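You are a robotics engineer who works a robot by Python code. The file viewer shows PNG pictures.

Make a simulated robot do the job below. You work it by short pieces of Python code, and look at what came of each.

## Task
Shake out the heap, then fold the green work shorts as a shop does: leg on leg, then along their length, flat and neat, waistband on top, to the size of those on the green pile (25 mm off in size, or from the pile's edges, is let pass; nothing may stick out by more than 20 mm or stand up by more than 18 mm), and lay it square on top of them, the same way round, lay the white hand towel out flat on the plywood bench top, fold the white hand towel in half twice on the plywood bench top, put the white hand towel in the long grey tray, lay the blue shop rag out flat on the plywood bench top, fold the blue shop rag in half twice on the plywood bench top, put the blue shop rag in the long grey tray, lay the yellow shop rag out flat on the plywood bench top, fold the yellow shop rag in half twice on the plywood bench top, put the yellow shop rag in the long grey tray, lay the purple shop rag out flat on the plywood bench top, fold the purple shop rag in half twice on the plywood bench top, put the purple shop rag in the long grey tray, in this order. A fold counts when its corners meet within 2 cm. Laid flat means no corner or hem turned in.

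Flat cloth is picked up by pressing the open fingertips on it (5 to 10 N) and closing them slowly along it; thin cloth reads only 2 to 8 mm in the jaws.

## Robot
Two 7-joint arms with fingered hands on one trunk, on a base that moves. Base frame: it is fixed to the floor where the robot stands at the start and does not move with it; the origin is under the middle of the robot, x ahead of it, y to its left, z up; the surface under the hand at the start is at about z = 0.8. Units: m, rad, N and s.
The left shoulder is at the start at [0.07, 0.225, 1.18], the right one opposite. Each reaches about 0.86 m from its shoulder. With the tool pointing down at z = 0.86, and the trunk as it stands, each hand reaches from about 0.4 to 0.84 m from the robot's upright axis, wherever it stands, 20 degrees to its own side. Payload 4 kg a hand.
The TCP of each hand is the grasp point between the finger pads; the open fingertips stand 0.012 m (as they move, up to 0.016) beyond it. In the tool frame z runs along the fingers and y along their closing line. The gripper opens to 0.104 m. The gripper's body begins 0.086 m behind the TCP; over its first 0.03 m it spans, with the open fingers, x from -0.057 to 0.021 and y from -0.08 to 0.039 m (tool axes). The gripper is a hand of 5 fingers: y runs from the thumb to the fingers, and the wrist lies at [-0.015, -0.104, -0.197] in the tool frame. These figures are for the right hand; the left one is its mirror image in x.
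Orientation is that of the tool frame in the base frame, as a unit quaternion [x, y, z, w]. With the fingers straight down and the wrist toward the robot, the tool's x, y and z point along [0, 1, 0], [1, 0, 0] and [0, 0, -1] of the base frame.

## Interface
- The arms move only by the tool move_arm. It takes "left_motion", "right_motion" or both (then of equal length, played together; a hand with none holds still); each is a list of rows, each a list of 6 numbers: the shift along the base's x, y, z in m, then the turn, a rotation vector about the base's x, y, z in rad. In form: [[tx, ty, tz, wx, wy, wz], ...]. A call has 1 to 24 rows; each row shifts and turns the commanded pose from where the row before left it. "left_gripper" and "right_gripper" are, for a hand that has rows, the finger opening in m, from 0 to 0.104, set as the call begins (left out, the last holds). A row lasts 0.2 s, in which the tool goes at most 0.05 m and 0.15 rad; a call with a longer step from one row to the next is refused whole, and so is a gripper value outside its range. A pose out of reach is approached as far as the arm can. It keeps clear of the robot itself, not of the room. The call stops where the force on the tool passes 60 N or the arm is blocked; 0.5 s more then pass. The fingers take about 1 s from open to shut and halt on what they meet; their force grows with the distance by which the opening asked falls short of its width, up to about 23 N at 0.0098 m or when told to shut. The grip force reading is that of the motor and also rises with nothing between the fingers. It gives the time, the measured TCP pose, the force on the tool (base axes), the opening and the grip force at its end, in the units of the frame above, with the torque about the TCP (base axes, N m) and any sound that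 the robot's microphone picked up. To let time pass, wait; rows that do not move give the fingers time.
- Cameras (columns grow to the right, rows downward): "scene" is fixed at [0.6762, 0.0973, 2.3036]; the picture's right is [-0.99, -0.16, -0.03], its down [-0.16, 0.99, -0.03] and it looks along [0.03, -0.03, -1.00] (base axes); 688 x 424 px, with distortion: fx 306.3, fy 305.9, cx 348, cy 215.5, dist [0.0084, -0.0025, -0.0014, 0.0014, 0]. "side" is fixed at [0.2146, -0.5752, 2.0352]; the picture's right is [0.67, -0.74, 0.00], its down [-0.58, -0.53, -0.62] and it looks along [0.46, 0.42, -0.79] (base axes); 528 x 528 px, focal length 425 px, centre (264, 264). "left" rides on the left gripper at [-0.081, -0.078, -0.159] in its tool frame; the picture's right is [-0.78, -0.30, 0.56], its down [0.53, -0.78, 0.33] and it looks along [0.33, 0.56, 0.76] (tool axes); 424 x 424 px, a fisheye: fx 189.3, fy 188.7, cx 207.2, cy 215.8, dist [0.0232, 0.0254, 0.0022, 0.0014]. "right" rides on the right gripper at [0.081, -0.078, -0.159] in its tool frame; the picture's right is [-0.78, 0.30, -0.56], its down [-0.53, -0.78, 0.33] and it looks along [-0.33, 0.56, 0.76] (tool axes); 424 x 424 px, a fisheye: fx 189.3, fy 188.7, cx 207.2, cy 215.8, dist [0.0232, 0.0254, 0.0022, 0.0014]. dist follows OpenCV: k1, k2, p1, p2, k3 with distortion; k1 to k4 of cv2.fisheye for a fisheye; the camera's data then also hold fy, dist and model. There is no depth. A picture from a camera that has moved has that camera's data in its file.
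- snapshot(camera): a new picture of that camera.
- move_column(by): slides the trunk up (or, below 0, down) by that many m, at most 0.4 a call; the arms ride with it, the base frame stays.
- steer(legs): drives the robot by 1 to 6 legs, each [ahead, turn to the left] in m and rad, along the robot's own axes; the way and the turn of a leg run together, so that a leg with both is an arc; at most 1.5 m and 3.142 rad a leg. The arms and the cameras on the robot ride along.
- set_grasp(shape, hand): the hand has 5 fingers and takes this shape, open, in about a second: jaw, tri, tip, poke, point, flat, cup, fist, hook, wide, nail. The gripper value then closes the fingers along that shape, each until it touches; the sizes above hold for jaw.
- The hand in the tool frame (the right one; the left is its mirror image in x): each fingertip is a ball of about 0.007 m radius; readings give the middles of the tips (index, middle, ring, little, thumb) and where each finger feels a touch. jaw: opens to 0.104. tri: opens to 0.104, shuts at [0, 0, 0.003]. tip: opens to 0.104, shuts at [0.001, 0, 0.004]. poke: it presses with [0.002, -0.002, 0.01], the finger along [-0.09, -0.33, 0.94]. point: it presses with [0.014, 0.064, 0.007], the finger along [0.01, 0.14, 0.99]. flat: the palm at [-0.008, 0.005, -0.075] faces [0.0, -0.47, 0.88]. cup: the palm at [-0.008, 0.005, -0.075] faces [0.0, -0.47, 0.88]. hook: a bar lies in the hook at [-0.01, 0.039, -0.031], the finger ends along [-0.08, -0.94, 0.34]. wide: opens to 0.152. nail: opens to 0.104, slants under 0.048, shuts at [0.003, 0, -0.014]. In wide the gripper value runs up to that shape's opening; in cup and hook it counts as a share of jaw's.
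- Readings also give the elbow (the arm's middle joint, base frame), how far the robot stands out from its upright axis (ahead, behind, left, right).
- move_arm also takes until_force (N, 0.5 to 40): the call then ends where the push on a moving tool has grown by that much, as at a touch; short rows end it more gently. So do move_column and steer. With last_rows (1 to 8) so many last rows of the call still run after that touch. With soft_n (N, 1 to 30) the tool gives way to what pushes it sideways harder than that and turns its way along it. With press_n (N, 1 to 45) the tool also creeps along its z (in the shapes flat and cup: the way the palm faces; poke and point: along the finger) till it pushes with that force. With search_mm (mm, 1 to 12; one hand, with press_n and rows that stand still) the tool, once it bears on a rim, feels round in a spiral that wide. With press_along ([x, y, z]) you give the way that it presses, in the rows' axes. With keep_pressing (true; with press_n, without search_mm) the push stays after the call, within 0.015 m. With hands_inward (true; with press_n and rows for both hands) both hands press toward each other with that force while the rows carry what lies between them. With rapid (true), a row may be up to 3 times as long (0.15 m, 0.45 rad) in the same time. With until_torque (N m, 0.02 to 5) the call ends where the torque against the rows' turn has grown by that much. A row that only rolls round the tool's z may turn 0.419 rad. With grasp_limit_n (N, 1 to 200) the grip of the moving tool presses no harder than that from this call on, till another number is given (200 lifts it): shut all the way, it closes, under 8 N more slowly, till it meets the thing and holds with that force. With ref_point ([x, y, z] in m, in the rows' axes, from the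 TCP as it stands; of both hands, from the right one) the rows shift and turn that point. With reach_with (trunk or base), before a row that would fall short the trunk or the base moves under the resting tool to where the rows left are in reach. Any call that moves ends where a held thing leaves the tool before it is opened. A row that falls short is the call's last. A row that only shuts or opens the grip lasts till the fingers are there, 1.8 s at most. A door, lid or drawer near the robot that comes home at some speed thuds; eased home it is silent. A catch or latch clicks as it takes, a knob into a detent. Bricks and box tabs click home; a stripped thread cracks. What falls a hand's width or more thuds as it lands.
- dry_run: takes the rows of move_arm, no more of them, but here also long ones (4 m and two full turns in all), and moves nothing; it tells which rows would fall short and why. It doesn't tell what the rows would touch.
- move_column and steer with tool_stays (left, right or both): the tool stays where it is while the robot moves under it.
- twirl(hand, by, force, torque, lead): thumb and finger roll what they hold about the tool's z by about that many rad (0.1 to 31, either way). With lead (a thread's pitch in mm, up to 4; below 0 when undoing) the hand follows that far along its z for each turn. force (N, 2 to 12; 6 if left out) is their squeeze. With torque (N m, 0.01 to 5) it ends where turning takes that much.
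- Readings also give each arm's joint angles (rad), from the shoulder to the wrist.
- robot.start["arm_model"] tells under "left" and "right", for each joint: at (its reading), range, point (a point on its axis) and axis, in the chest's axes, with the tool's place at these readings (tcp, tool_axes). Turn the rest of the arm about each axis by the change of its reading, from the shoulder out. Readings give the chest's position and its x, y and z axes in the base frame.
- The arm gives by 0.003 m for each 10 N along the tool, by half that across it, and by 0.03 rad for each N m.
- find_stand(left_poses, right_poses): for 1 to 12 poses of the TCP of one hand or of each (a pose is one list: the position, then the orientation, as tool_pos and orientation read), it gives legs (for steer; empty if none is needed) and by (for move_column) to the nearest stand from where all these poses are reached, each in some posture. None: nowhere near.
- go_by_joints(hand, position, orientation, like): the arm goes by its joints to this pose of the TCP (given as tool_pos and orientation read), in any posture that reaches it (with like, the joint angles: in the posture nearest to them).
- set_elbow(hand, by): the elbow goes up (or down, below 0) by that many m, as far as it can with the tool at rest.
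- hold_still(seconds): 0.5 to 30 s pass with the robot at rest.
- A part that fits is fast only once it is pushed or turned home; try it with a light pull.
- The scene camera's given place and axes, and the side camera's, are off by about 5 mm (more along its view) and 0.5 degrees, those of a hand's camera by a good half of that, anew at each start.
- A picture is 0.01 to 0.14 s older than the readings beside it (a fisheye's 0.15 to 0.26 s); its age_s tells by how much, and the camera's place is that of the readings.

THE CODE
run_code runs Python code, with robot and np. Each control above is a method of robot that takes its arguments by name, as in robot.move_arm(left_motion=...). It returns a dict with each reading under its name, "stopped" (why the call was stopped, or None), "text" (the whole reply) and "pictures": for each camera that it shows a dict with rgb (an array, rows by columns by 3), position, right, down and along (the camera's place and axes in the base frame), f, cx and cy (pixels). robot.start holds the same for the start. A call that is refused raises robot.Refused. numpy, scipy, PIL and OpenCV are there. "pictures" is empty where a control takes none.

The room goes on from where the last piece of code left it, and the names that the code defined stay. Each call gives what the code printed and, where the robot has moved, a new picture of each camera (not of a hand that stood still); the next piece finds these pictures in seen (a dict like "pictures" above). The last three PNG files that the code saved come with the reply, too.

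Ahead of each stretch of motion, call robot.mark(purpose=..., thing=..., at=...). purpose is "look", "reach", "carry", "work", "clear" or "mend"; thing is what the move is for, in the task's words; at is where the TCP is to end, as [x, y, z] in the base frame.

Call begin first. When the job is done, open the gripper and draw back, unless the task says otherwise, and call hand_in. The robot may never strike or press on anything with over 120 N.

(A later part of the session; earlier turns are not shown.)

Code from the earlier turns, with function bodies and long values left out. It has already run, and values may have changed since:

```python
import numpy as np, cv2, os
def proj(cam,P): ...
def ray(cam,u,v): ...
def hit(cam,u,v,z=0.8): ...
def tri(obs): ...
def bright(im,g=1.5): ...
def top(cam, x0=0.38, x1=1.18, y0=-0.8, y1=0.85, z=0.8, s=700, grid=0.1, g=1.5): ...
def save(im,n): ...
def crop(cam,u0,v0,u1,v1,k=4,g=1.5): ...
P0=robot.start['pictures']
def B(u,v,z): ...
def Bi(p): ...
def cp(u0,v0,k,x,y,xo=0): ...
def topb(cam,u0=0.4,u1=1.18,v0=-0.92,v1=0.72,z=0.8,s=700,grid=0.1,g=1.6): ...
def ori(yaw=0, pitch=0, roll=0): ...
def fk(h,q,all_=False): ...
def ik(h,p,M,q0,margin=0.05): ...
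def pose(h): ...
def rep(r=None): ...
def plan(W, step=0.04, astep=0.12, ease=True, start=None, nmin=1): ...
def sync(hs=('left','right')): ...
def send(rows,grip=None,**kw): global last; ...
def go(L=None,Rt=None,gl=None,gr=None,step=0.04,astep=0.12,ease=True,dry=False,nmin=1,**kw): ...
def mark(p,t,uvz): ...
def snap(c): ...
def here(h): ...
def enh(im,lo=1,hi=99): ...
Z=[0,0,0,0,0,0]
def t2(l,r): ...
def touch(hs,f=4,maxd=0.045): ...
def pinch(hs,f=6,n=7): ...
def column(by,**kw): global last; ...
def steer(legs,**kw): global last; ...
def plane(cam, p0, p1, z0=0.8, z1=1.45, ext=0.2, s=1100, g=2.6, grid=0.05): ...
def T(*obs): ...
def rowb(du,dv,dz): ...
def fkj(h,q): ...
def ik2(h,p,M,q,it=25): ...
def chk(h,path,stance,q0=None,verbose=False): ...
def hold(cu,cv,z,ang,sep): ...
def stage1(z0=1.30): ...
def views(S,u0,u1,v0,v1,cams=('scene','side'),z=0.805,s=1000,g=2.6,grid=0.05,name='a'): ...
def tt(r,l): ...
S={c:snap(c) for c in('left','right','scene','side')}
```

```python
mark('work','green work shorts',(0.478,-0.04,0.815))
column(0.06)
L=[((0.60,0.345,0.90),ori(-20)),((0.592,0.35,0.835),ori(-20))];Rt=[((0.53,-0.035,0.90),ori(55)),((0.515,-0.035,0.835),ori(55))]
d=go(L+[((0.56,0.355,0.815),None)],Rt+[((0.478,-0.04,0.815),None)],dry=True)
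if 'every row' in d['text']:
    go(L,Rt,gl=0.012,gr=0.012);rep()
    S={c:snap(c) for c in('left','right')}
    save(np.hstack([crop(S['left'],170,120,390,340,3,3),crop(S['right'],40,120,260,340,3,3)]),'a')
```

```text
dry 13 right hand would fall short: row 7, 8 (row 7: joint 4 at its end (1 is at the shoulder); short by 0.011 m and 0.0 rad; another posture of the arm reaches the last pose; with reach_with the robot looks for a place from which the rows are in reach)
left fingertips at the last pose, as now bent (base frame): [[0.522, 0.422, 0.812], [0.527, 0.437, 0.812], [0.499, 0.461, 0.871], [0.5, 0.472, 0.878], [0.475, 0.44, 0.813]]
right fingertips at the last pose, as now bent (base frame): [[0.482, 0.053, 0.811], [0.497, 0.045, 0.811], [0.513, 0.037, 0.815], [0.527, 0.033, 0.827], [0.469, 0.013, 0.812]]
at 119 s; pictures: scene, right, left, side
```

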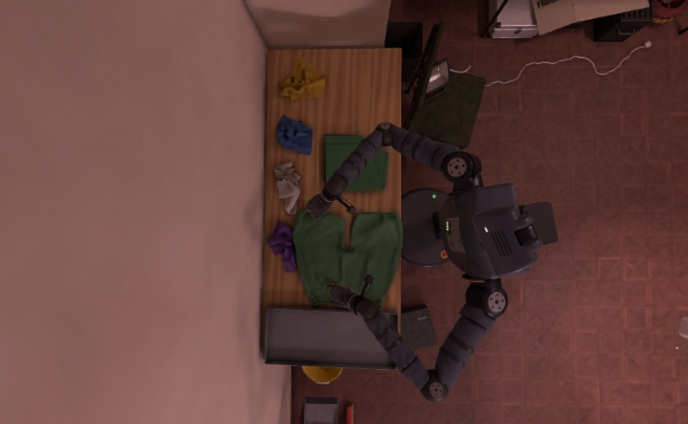

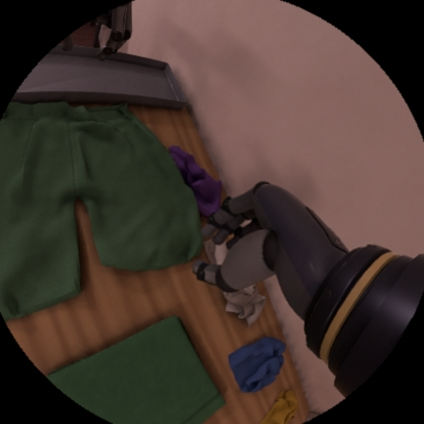

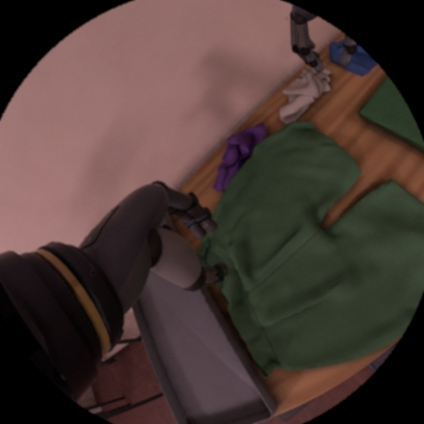

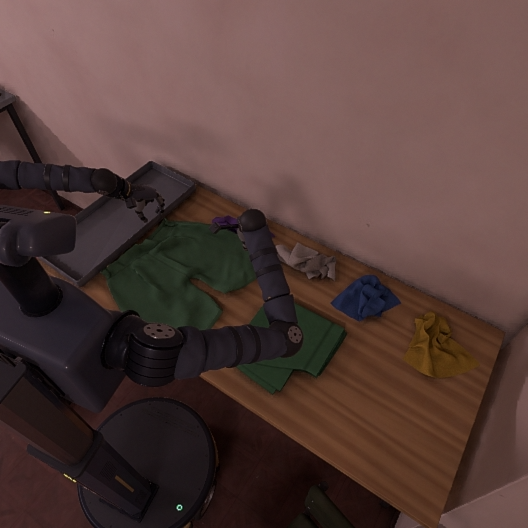

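```python
L=[((0.63,0.33,0.89),ori(-20)),((0.592,0.35,0.835),ori(-20))];Rt=[((0.58,-0.035,0.88),ori(65)),((0.515,-0.035,0.835),ori(70))]
d=go(L+[((0.56,0.355,0.815),None)],Rt+[((0.478,-0.04,0.815),None)],dry=True)
if 'every row' in d['text']:
    go(L,Rt,gl=0.012,gr=0.012);rep()
    S={c:snap(c) for c in('left','right')}
    save(np.hstack([crop(S['left'],170,120,390,340,3,3),crop(S['right'],100,120,320,340,3,3)]),'a')
```

```text
dry 12 every row is in reach
left fingertips at the last pose, as now bent (base frame): [[0.522, 0.422, 0.812], [0.526, 0.437, 0.812], [0.499, 0.461, 0.871], [0.5, 0.472, 0.878], [0.475, 0.44, 0.813]]
right fingertips at the last pose, as now bent (base frame): [[0.476, 0.053, 0.811], [0.493, 0.049, 0.811], [0.51, 0.046, 0.815], [0.525, 0.045, 0.827], [0.474, 0.011, 0.812]]
t 121.2 stopped None base [0.2125, 0.04, 0.333] chest z 1.2499
  left uvz [0.5936 0.3513 0.8353] yaw -20 z [-0. -0. -1.] F [0.0, -0.5, -0.8] w 0.0111 g 0.0 q [ 1.32  1.24 -2.05  2.03  0.55 -0.45  0.86] el [0.3  0.56 1.21]
  right uvz [ 0.5145 -0.0348  0.8354] yaw 70 z [ 0. -0. -1.] F [-0.1, -0.7, 0.5] w 0.0123 g 0.1 q [ 0.15  0.9  -0.98  2.36  0.5  -0.97  0.16] el [ 0.41 -0.44  1.04]
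at 121 s; pictures: scene, right, left, side, a.png
```

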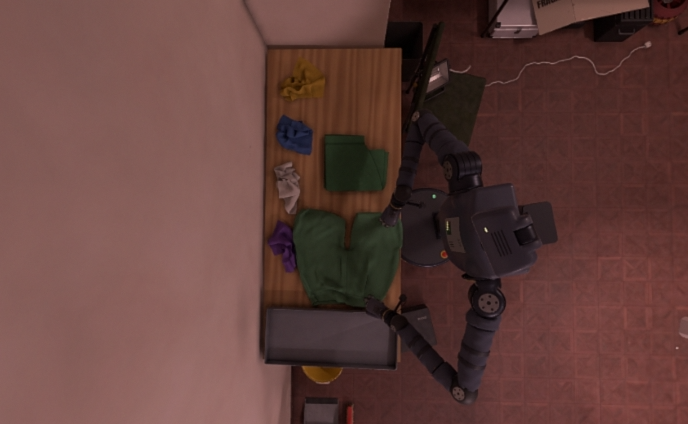

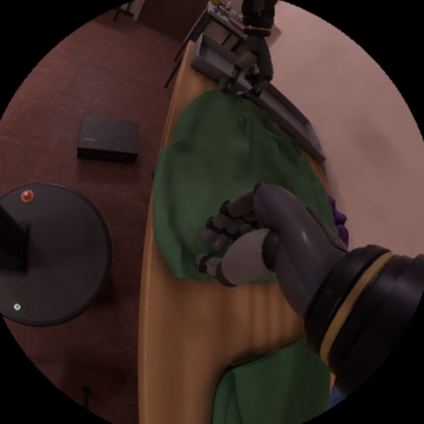

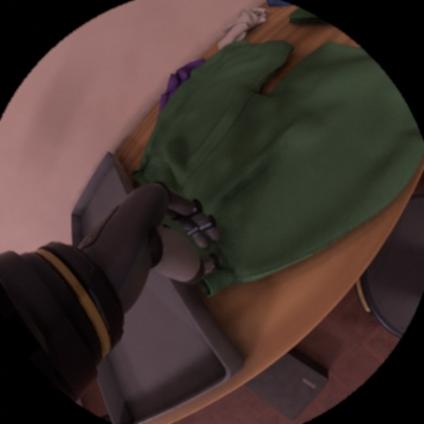

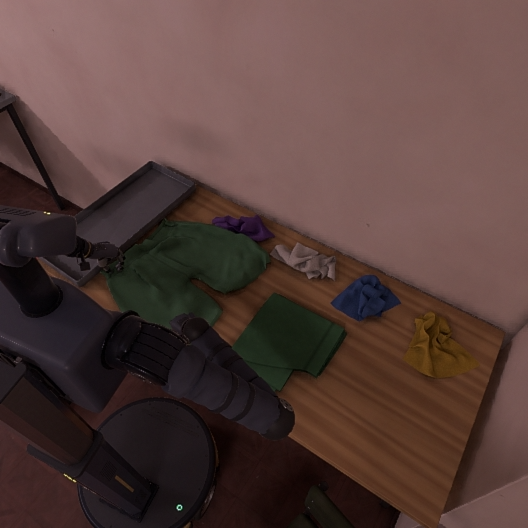

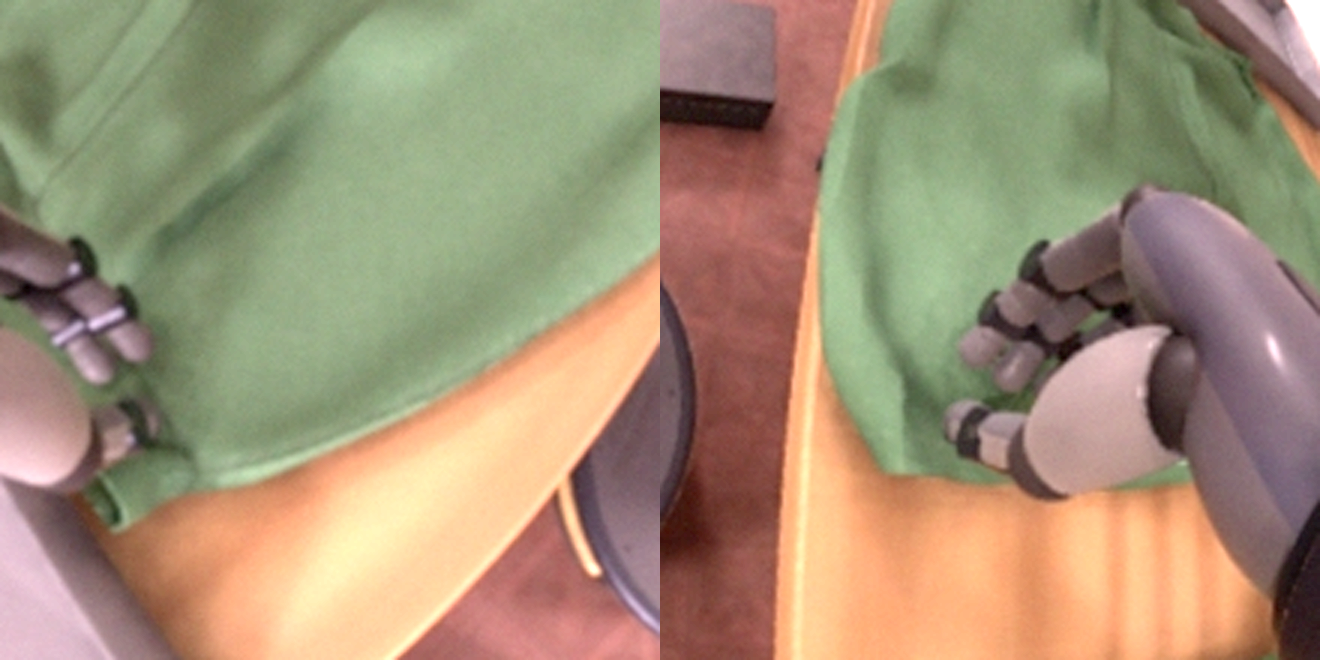

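```python
touch(['left','right'],f=2,maxd=0.03);rep()
send({'left':[Z]*2+[rowb(-0.006,0.001,0)]*5,'right':[Z]*2+[rowb(-0.007,-0.001,0)]*5},press_n=2.5);rep()
go([(here('left')+[0,0,0.04],None),((0.70,0.34,0.93),ori(-20))],[(here('right')+[0.005,0,0.03],None),((0.60,-0.04,0.88),ori(60))],step=0.035)
S={c:snap(c) for c in('left','right','scene','side')}
views(S,0.40,1.1,-0.22,0.45,('scene','side'),s=1100)
```

```text
t 122.8 stopped stopped in row 6 (right hand): the force on the tool changed by as much as was asked; the commanded pose now lies on the row's line, as far along as the tool got base [0.2125, 0.04, 0.333] chest z 1.2498
  left uvz [0.5929 0.3495 0.8144] yaw -20 z [-0.01 -0.   -1.  ] F [0.9, -1.3, 0.1] w 0.0118 g 0.0 q [ 1.24  1.21 -2.01  1.98  0.48 -0.43  0.92] el [0.31 0.56 1.2 ]
  right uvz [ 0.5151 -0.0345  0.8156] yaw 70 z [ 0. -0. -1.] F [0.0, -0.9, 3.1] w 0.0111 g 0.0 q [ 0.13  0.89 -0.99  2.3   0.48 -0.92  0.14] el [ 0.41 -0.44  1.03]
t 124.7 stopped None base [0.2125, 0.04, 0.333] chest z 1.2499
  left uvz [0.5609 0.3543 0.8128] yaw -20 z [-0. -0. -1.] F [0.9, -0.6, 2.1] w 0.0124 g 4.3 q [ 1.18  1.29 -1.99  2.04  0.39 -0.42  0.95] el [0.28 0.57 1.2 ]
  right uvz [ 0.4814 -0.0397  0.8156] yaw 70 z [ 0.  0. -1.] F [2.3, 1.8, 3.1] w 0.011 g 0.2 q [ 0.03  0.91 -1.    2.37  0.35 -0.92  0.19] el [ 0.39 -0.45  1.03]
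STOP stopped in row 3 (left hand): the held thing left the tool; the commanded pose is now the measured one
at 126 s; pictures: scene, right, left, side, a.png
```

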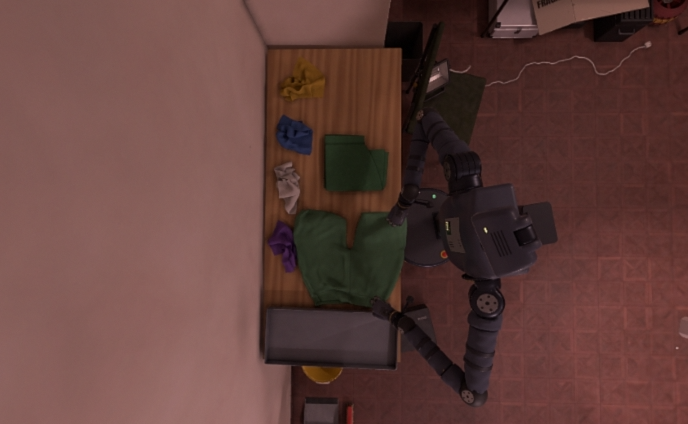

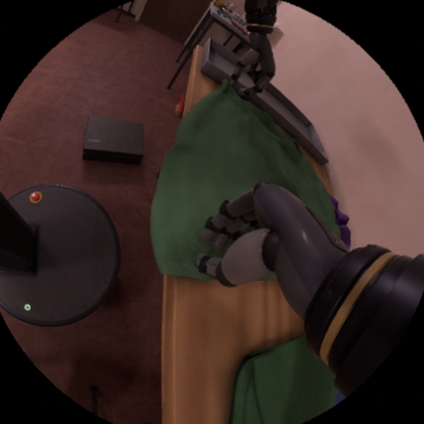

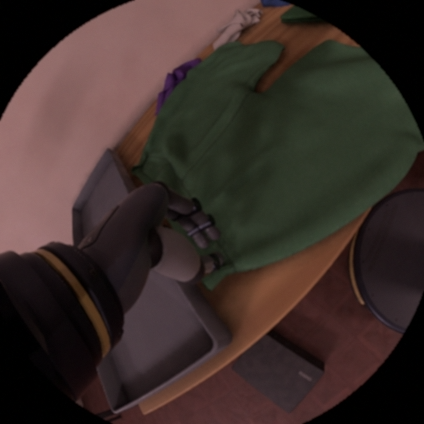

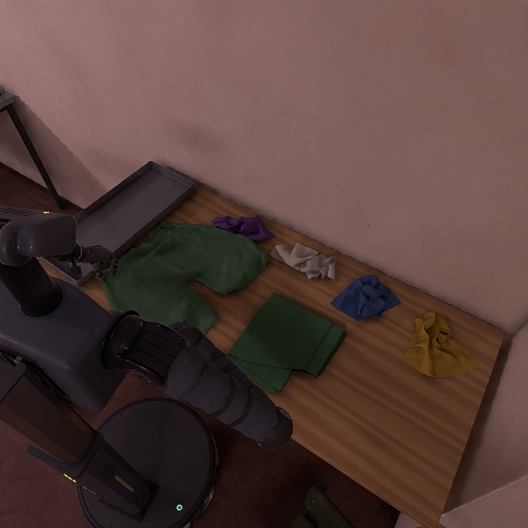

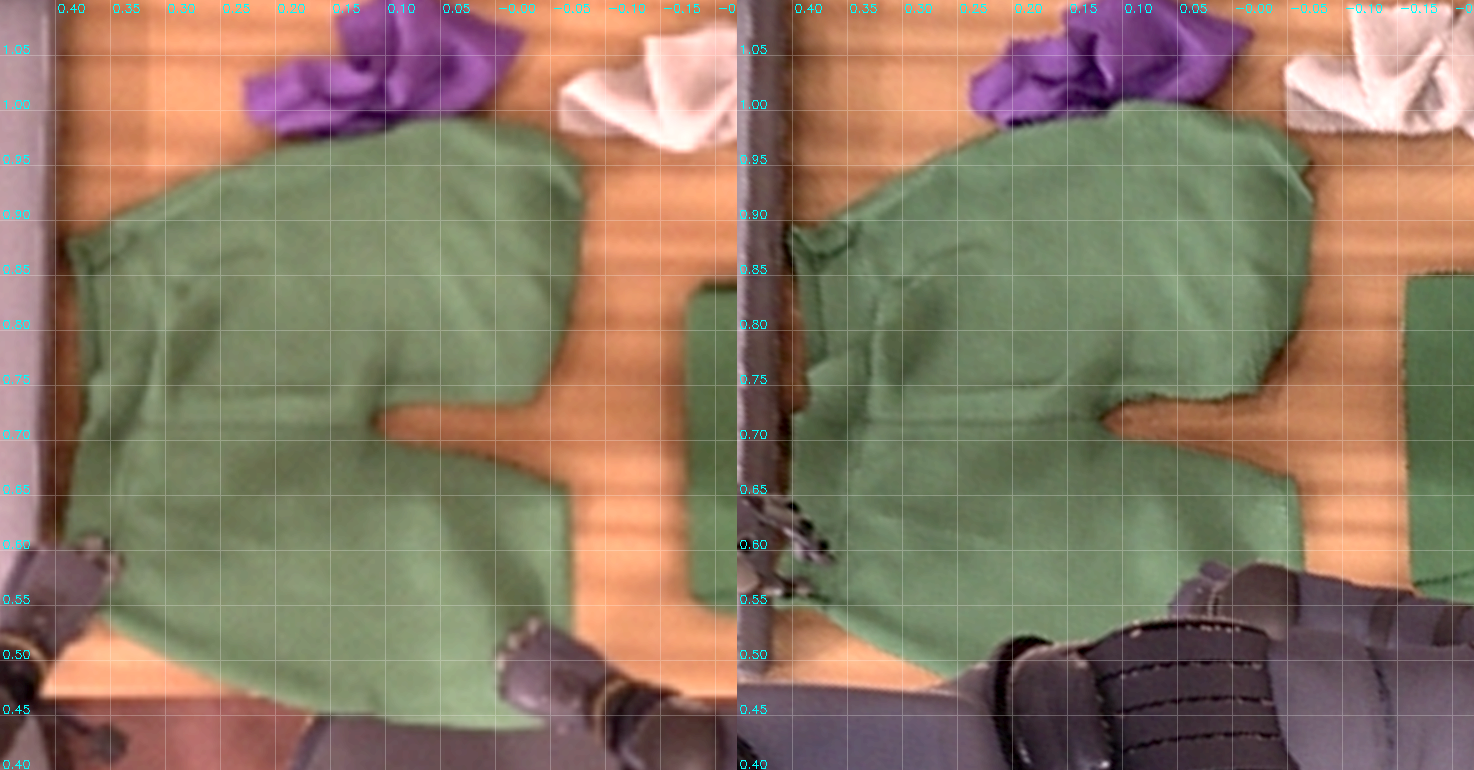

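```python
rep()
mark('reach','green work shorts',(0.962,-0.035,0.815))
last=robot.set_grasp(shape='tri',hand='right');sync()
L=[((0.70,0.34,0.92),ori(-15)),((0.86,0.355,0.89),ori(0)),((0.877,0.357,0.85),ori(0))];Rt=[((0.66,-0.04,0.91),ori(50)),((0.93,-0.035,0.90),ori(10)),((0.958,-0.035,0.85),ori(8))]
d=go(L+[((0.877,0.357,0.812),None)],Rt+[((0.962,-0.035,0.812),None)],dry=True)
if 'every row' in d['text']:
    go(L,Rt,gl=0.042,gr=0.042);rep()
    S={c:snap(c) for c in('left','right')}
    save(np.hstack([crop(S['left'],150,150,310,310,5,3),crop(S['right'],110,150,270,310,5,3)]),'a')
```

```text
t 125.8 stopped stopped in row 3 (left hand): the held thing left the tool; the commanded pose is now the measured one base [0.2125, 0.04, 0.333] chest z 1.2491
  left uvz [0.5645 0.3547 0.8401] yaw -20 z [-0. -0. -1.] F [1.3, 0.7, 0.0] w 0.0126 g 0.1 q [ 1.26  1.33 -2.    2.1   0.52 -0.46  0.83] el [0.27 0.57 1.21]
  right uvz [ 0.4831 -0.0381  0.8341] yaw 70 z [ 0. -0. -1.] F [0.5, -0.2, 0.1] w 0.013 g 0.0 q [ 0.06  0.92 -0.99  2.42  0.39 -0.97  0.2 ] el [ 0.39 -0.44  1.04]
dry 15 every row is in reach
left fingertips at the last pose, as now bent (base frame): [[0.827, 0.479, 0.809], [0.825, 0.496, 0.809], [0.802, 0.508, 0.868], [0.799, 0.519, 0.874], [0.799, 0.483, 0.81]]
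right fingertips at the last pose, as now bent (base frame): [[1.008, 0.132, 0.809], [1.015, 0.116, 0.809], [0.957, 0.082, 0.866], [0.96, 0.071, 0.871], [0.9, 0.092, 0.812]]
t 130.3 stopped None base [0.2125, 0.04, 0.333] chest z 1.2511
  left uvz [0.8758 0.3577 0.8512] yaw -0 z [ 0.  0. -1.] F [-1.0, 0.0, 0.0] w 0.0414 g 0.0 q [ 1.35  0.52 -1.88  0.99  1.28 -0.52  0.55] el [0.5  0.44 1.18]
  right uvz [ 0.9583 -0.0364  0.8489] yaw 8 z [-0.  0. -1.] F [-0.2, 0.3, 0.5] w 0.0432 g 0.1 q [ 0.88  0.25 -0.73  0.95  0.38 -1.02  0.52] el [ 0.59 -0.22  1.06]
at 130 s; pictures: scene, right, left, side, a.png
```

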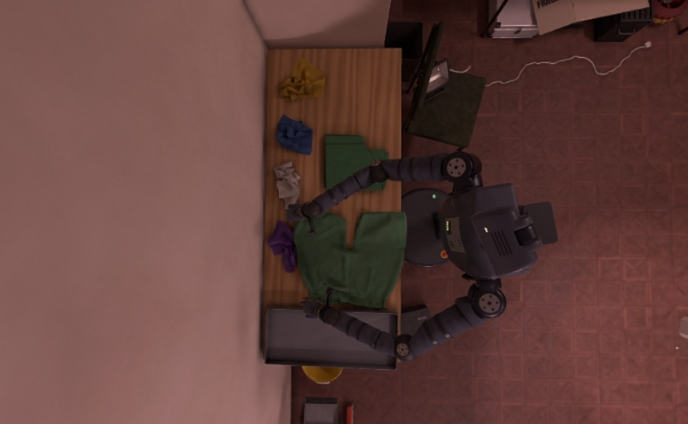

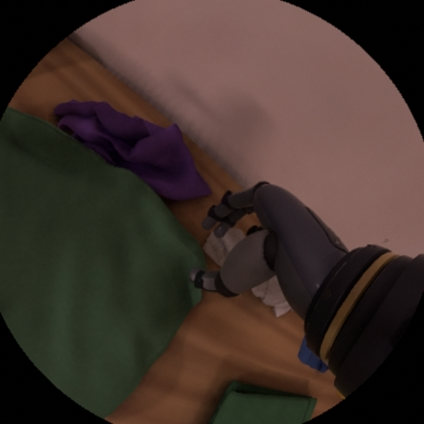

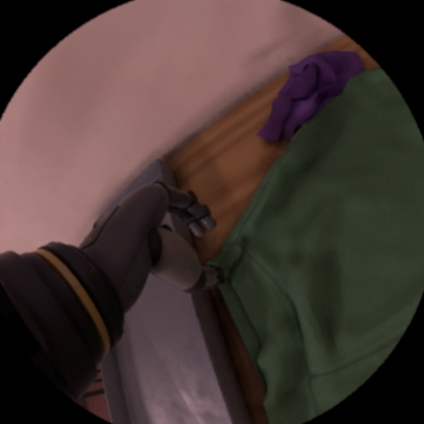

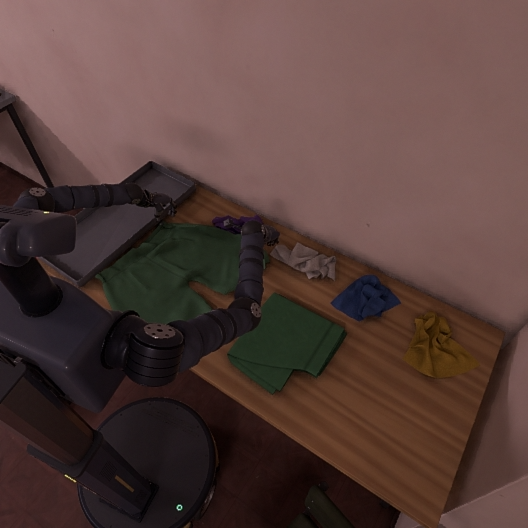

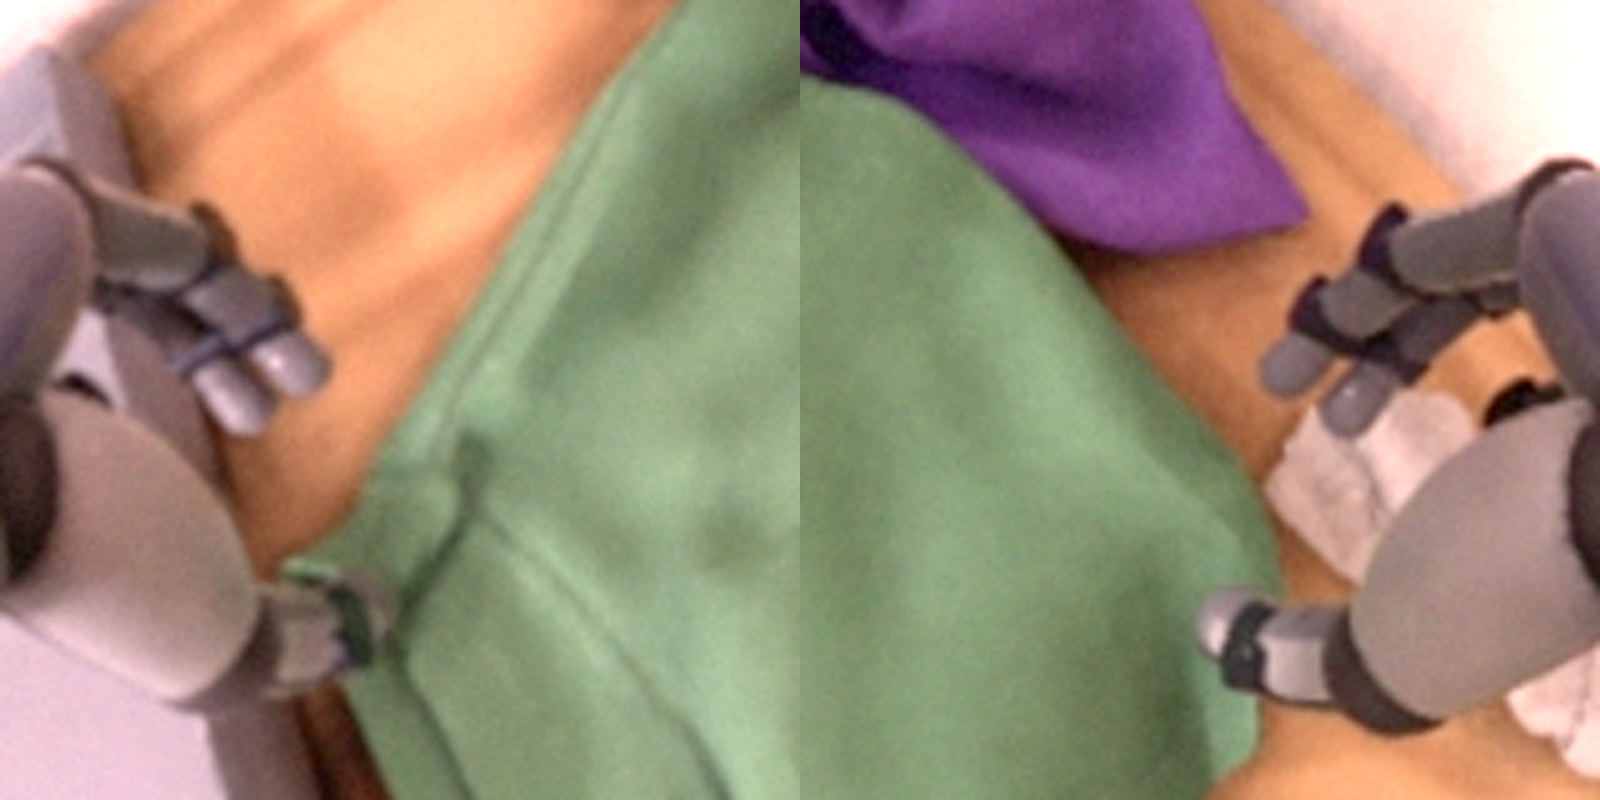

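```python
def tipspots(h,c,yaw,w):
    M=ori(yaw).as_matrix();o=w/2+0.007
    return [Bi(B(c[0],c[1],0)+M@np.array(t))[:2] for t in ([0.0085,o,0],[-0.0085,o,0],[0,-o,0])]
def local(cam,c,z=0.808,r=0.08,s=3500,spots=(),g=3):
    im=topb(cam,c[0]-r,c[0]+r,c[1]-r,c[1]+r,z=z,s=s,grid=0.02,g=g)
    for p in spots: cv2.circle(im,(int((c[1]+r-p[1])*s),int((c[0]+r-p[0])*s)),int(0.007*s),(255,0,0),1)
    return im
cl=(0.877,0.36);cr=(0.962,-0.035)
save(np.hstack([local(S['left'],cl,spots=tipspots('left',cl,0,0.042)),local(S['right'],cr,spots=tipspots('right',cr,8,0.042))]),'a')
```

```text
Traceback (most recent call last):
  File "code50", line 10, in <module>
    save(np.hstack([local(S['left'],cl,spots=tipspots('left',cl,0,0.042)),local(S['right'],cr,spots=tipspots('right',cr,8,0.042))]),'a')
         ~~~~~~~~~^^^^^^^^^^^^^^^^^^^^^^^^^^^^^^^^^^^^^^^^^^^^^^^^^^^^^^^^^^^^^^^^^^^^^^^^^^^^^^^^^^^^^^^^^^^^^^^^^^^^^^^^^^^^^^^^^
ValueError: all the input array dimensions except for the concatenation axis must match exactly, but along dimension 0, the array at index 0 has size 559 and the array at index 1 has size 560
at 130 s; pictures: none, as the robot has not moved
```

```python
def hs(ims):
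    H=min(i.shape[0] for i in ims);return np.hstack([i[:H] for i in ims])
save(hs([local(S['left'],cl,spots=tipspots('left',cl,0,0.042)),local(S['right'],cr,spots=tipspots('right',cr,8,0.042))]),'a')
```

```text
at 130 s; pictures: a.png
```

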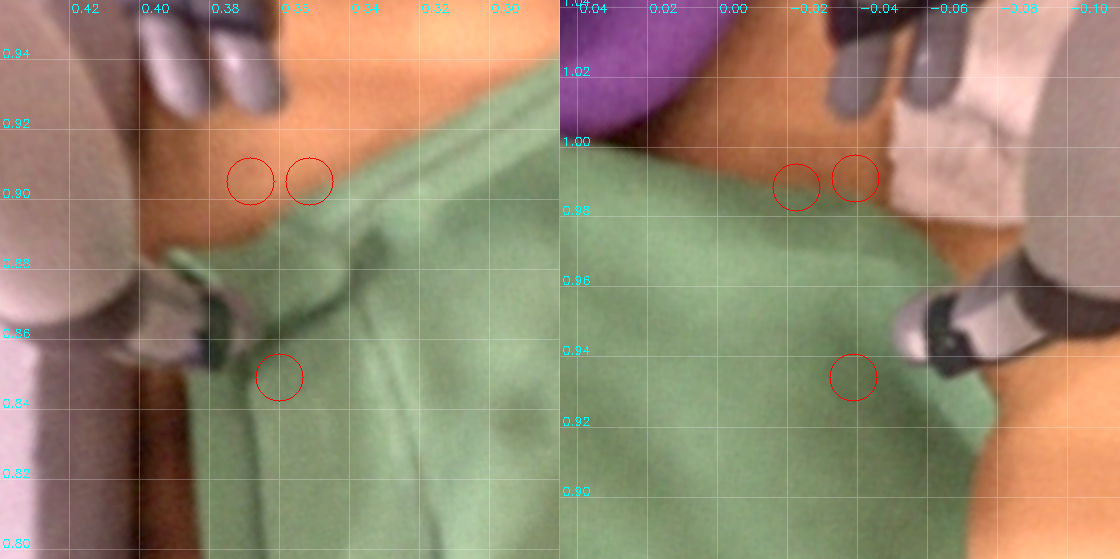

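```python
go([((0.878,0.357,0.825),ori(0))],[((0.969,-0.027,0.825),ori(0))],step=0.02)
touch(['left','right'],f=3,maxd=0.025)
pinch(['left','right']);rep()
mark('work','green work shorts',(0.453,-0.03,0.83))
go([((0.876,0.357,0.86),None)],[((0.969,-0.027,0.87),None)],step=0.02);rep()
S={c:snap(c) for c in('left','right')}
save(np.hstack([crop(S['left'],150,150,350,350,4,3),crop(S['right'],70,150,270,350,4,3)]),'a')
```

```text
pinch z {'left': np.float64(0.8139), 'right': np.float64(0.8135)} {'left': (0.0, 23.6, [-0.39, -0.32, 5.31]), 'right': (0.0, 23.0, [-0.82, 0.37, 5.76])}
t 135.8 stopped None base [0.2125, 0.04, 0.333] chest z 1.2505
  left uvz [0.8785 0.3576 0.8131] yaw -0 z [ 0.01 -0.   -1.  ] F [0.1, -1.4, 6.0] w 0.0 g 23.6 q [ 1.26  0.46 -1.85  0.86  1.31 -0.47  0.48] el [0.51 0.42 1.15]
  right uvz [ 0.97   -0.026   0.8144] yaw 0 z [ 0.    0.01 -1.  ] F [0.6, 0.9, 4.7] w 0.0 g 23.0 q [ 0.91  0.14 -0.73  0.71  0.26 -0.91  0.66] el [ 0.59 -0.18  1.06]
t 137.1 stopped None base [0.2125, 0.04, 0.333] chest z 1.251
  left uvz [0.8745 0.3575 0.8561] yaw -0 z [ 0. -0. -1.] F [-0.3, -1.4, -0.3] w 0.0 g 23.1 q [ 1.35  0.54 -1.83  1.02  1.24 -0.55  0.56] el [0.49 0.44 1.18]
  right uvz [ 0.9673 -0.0282  0.8657] yaw 0 z [-0.  0. -1.] F [-0.3, 0.0, -0.5] w 0.0 g 22.9 q [ 0.92  0.19 -0.71  0.91  0.28 -1.09  0.66] el [ 0.6  -0.2   1.06]
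at 137 s; pictures: scene, right, left, side, a.png
```

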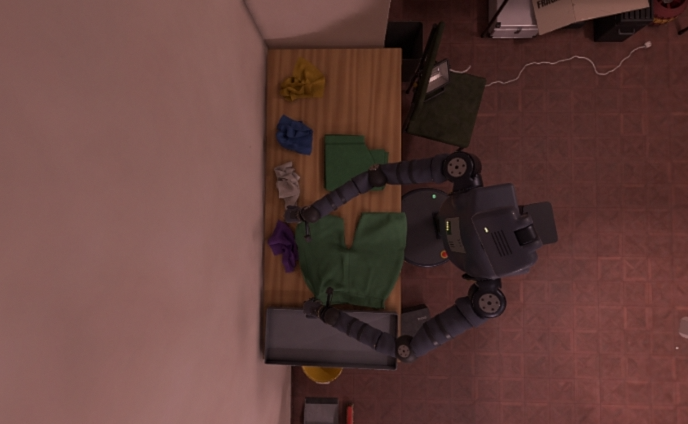

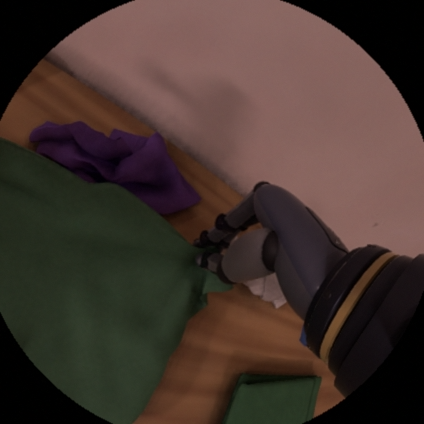

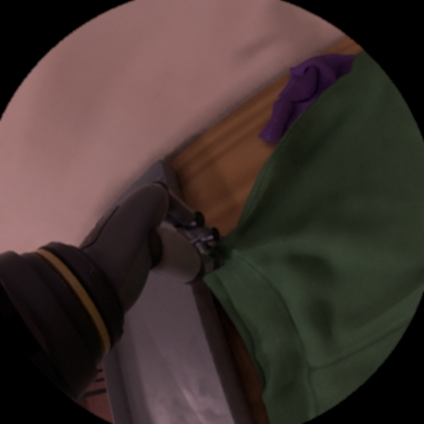

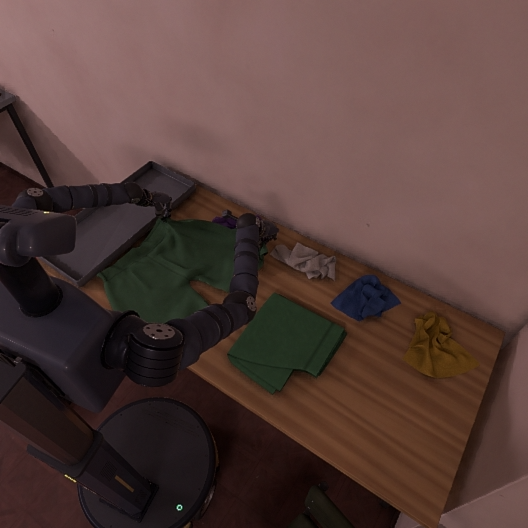

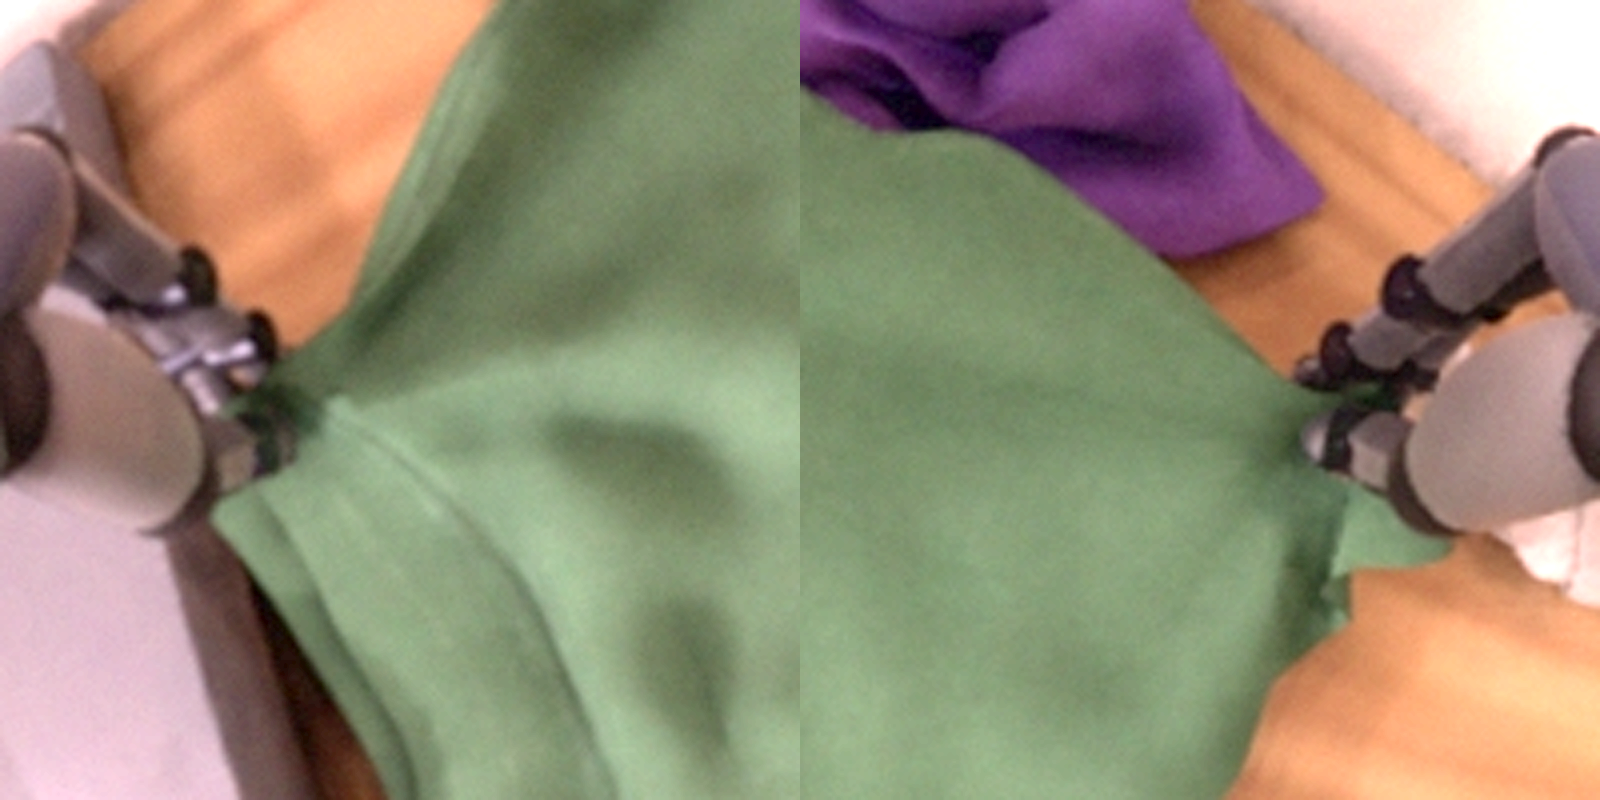

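```python
L=[((0.825,0.36,0.915),ori(0,5)),((0.72,0.366,0.925),ori(0,10))];Rt=[((0.895,-0.027,0.975),ori(5,5)),((0.68,-0.022,1.02),ori(10,10))]
d=go(L,Rt,dry=True)
if 'every row' in d['text']:
    go(L,Rt,step=0.035)
    steer([[-0.1,0]]);rep()
    L=[((0.578,0.356,0.885),ori(0,15)),((0.56,0.36,0.85),ori(0,15))];Rt=[((0.505,-0.032,0.94),ori(12,15)),((0.465,-0.03,0.865),ori(15,15))]
    d=go(L,Rt,dry=True)
    if 'every row' in d['text']:
        go(L,Rt,step=0.025);rep()
S={c:snap(c) for c in('left','right','scene','side')}
views(S,0.38,0.85,-0.15,0.45,('scene','side'),s=1250,z=0.81);views(S,0.38,0.85,-0.15,0.45,('left','right'),s=1250,z=0.81,name='b')
```

```text
dry 10 every row is in reach
left fingertips at the last pose, as now bent (base frame): [[0.658, 0.46, 0.918], [0.658, 0.479, 0.916], [0.637, 0.493, 0.985], [0.633, 0.504, 0.989], [0.642, 0.468, 0.915]]
right fingertips at the last pose, as now bent (base frame): [[0.672, 0.086, 1.012], [0.677, 0.069, 1.012], [0.668, 0.049, 1.08], [0.67, 0.037, 1.084], [0.665, 0.074, 1.011]]
base uv [ 0.116 -0.01 ] heading 10.5 None
t 141.9 stopped None base [0.1159, 0.0074, 0.333] chest z 1.2509
  left uvz [0.6218 0.348  0.9201] yaw -0 z [ 0.17  0.   -0.99] F [-0.1, -0.9, -0.8] w 0.0 g 23.8 q [ 1.35  1.11 -1.8   1.93  0.5  -0.7   1.2 ] el [0.25 0.53 1.21]
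  right uvz [ 0.5832 -0.0416  1.0144] yaw 10 z [ 0.17  0.03 -0.99] F [0.4, 1.1, -0.4] w 0.0 g 23.3 q [ 0.57  0.49 -0.78  2.4   0.16 -1.88  0.94] el [ 0.42 -0.33  1.01]
dry 6 every row is in reach
left fingertips at the last pose, as now bent (base frame): [[0.502, 0.43, 0.847], [0.501, 0.448, 0.847], [0.474, 0.461, 0.914], [0.469, 0.473, 0.917], [0.485, 0.438, 0.844]]
right fingertips at the last pose, as now bent (base frame): [[0.458, 0.048, 0.863], [0.465, 0.031, 0.863], [0.453, 0.008, 0.929], [0.455, -0.004, 0.933], [0.453, 0.036, 0.861]]
t 144.3 stopped None base [0.1159, 0.0074, 0.333] chest z 1.2501
  left uvz [0.5592 0.3601 0.8499] yaw 0 z [ 0.26  0.   -0.97] F [-1.4, -1.7, -0.2] w 0.0 g 23.0 q [ 1.01  1.21 -1.72  1.98 -0.07 -0.63  1.56] el [0.2  0.54 1.18]
  right uvz [ 0.4618 -0.029   0.8656] yaw 15 z [ 0.25  0.07 -0.96] F [0.5, 1.7, -0.4] w 0.0 g 23.4 q [ 0.16  0.64 -1.24  2.38 -0.51 -1.49  1.23] el [ 0.31 -0.39  0.98]
at 144 s; pictures: scene, right, left, side, a.png, b.png
```

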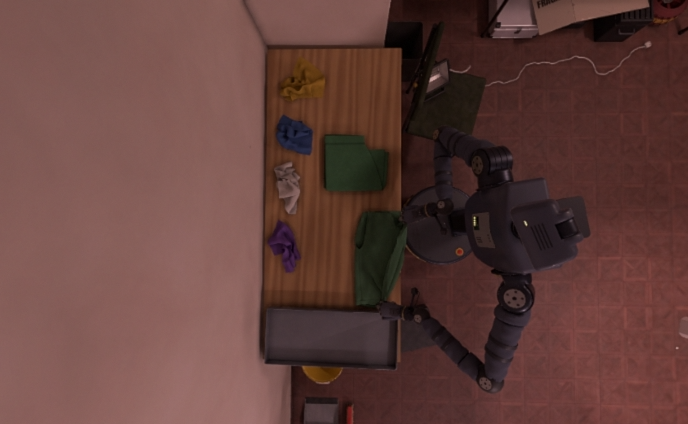

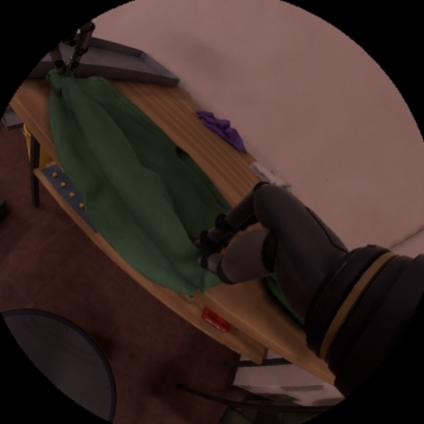

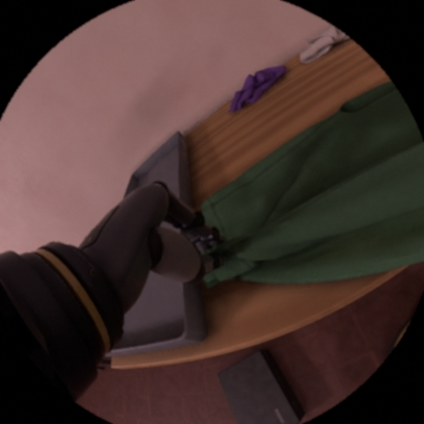

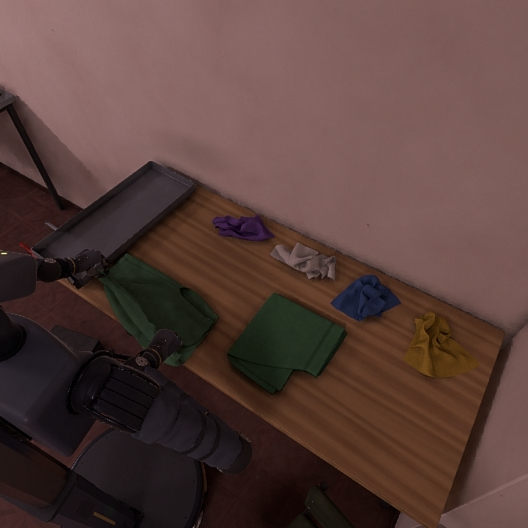

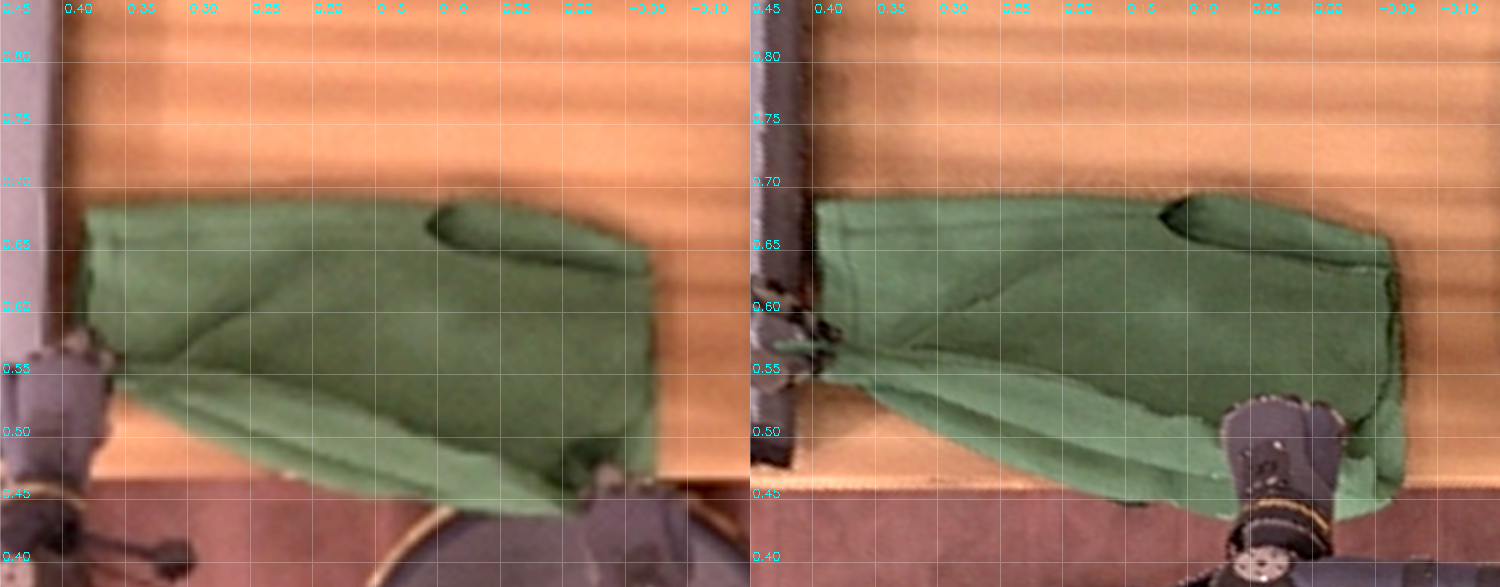

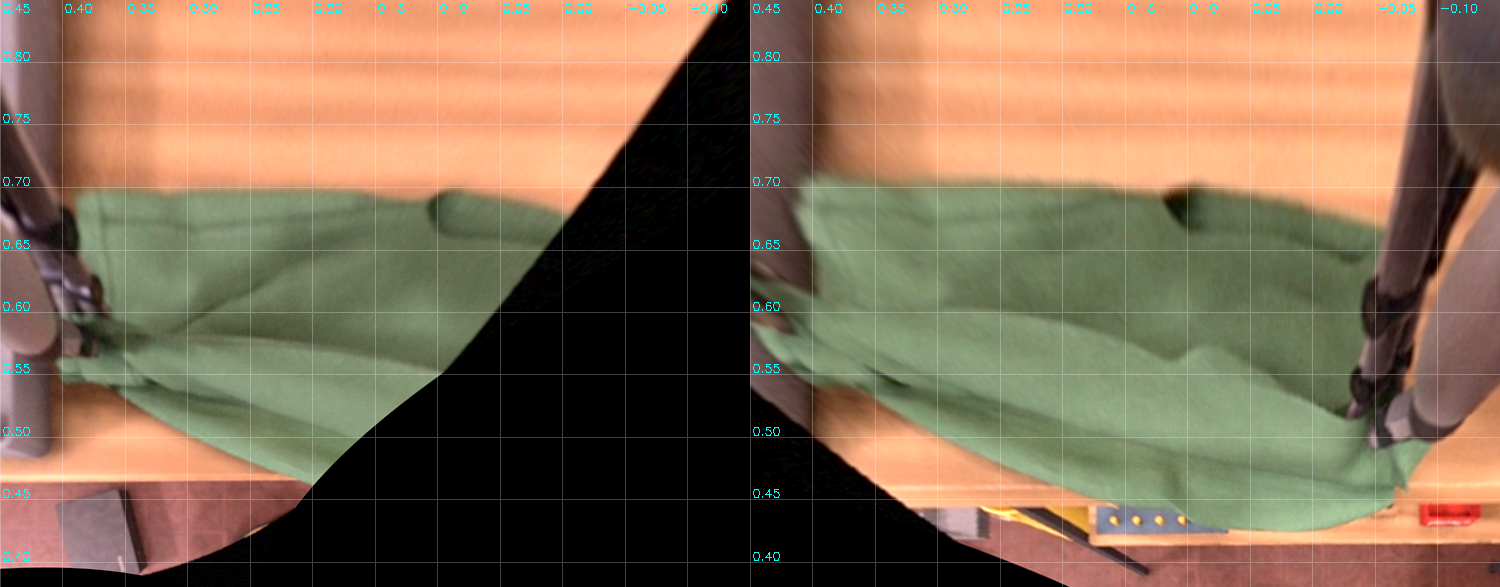

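```python
mark('mend','green work shorts',(0.75,-0.027,1.02))
L=[((0.62,0.358,0.905),ori(0,20)),((0.745,0.358,0.925),ori(0,30))];Rt=[((0.56,-0.028,0.97),ori(12,15)),((0.755,-0.025,1.02),ori(10,30))]
d=go(L,Rt,dry=True)
if 'every row' in d['text']:
    go(L,Rt,step=0.035);rep()
S={c:snap(c) for c in('left','right','scene','side')}
views(S,0.38,0.85,-0.15,0.45,('scene','side'),s=1250,z=0.81)
save(crop(S['side'],60,190,260,390,4,2.6),'b')
```

```text
dry 10 every row is in reach
left fingertips at the last pose, as now bent (base frame): [[0.686, 0.456, 0.923], [0.686, 0.474, 0.923], [0.642, 0.485, 0.981], [0.636, 0.496, 0.983], [0.671, 0.464, 0.916]]
right fingertips at the last pose, as now bent (base frame): [[0.745, 0.097, 1.018], [0.751, 0.08, 1.018], [0.721, 0.053, 1.076], [0.721, 0.04, 1.08], [0.74, 0.086, 1.013]]
t 146.9 stopped None base [0.1159, 0.0074, 0.333] chest z 1.2505
  left uvz [0.744  0.3597 0.925 ] yaw 0 z [ 0.5   0.   -0.86] F [-0.5, -1.1, -0.2] w 0.0 g 22.2 q [ 1.13  0.9  -1.58  1.56 -0.09 -0.49  1.58] el [0.29 0.5  1.16]
  right uvz [ 0.7521 -0.0253  1.0221] yaw 10 z [ 0.49  0.09 -0.87] F [0.6, -0.5, 0.0] w 0.0 g 23.4 q [ 0.68  0.53 -0.82  1.96 -0.04 -1.26  0.96] el [ 0.45 -0.33  1.03]
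at 147 s; pictures: scene, right, left, side, a.png, b.png
```

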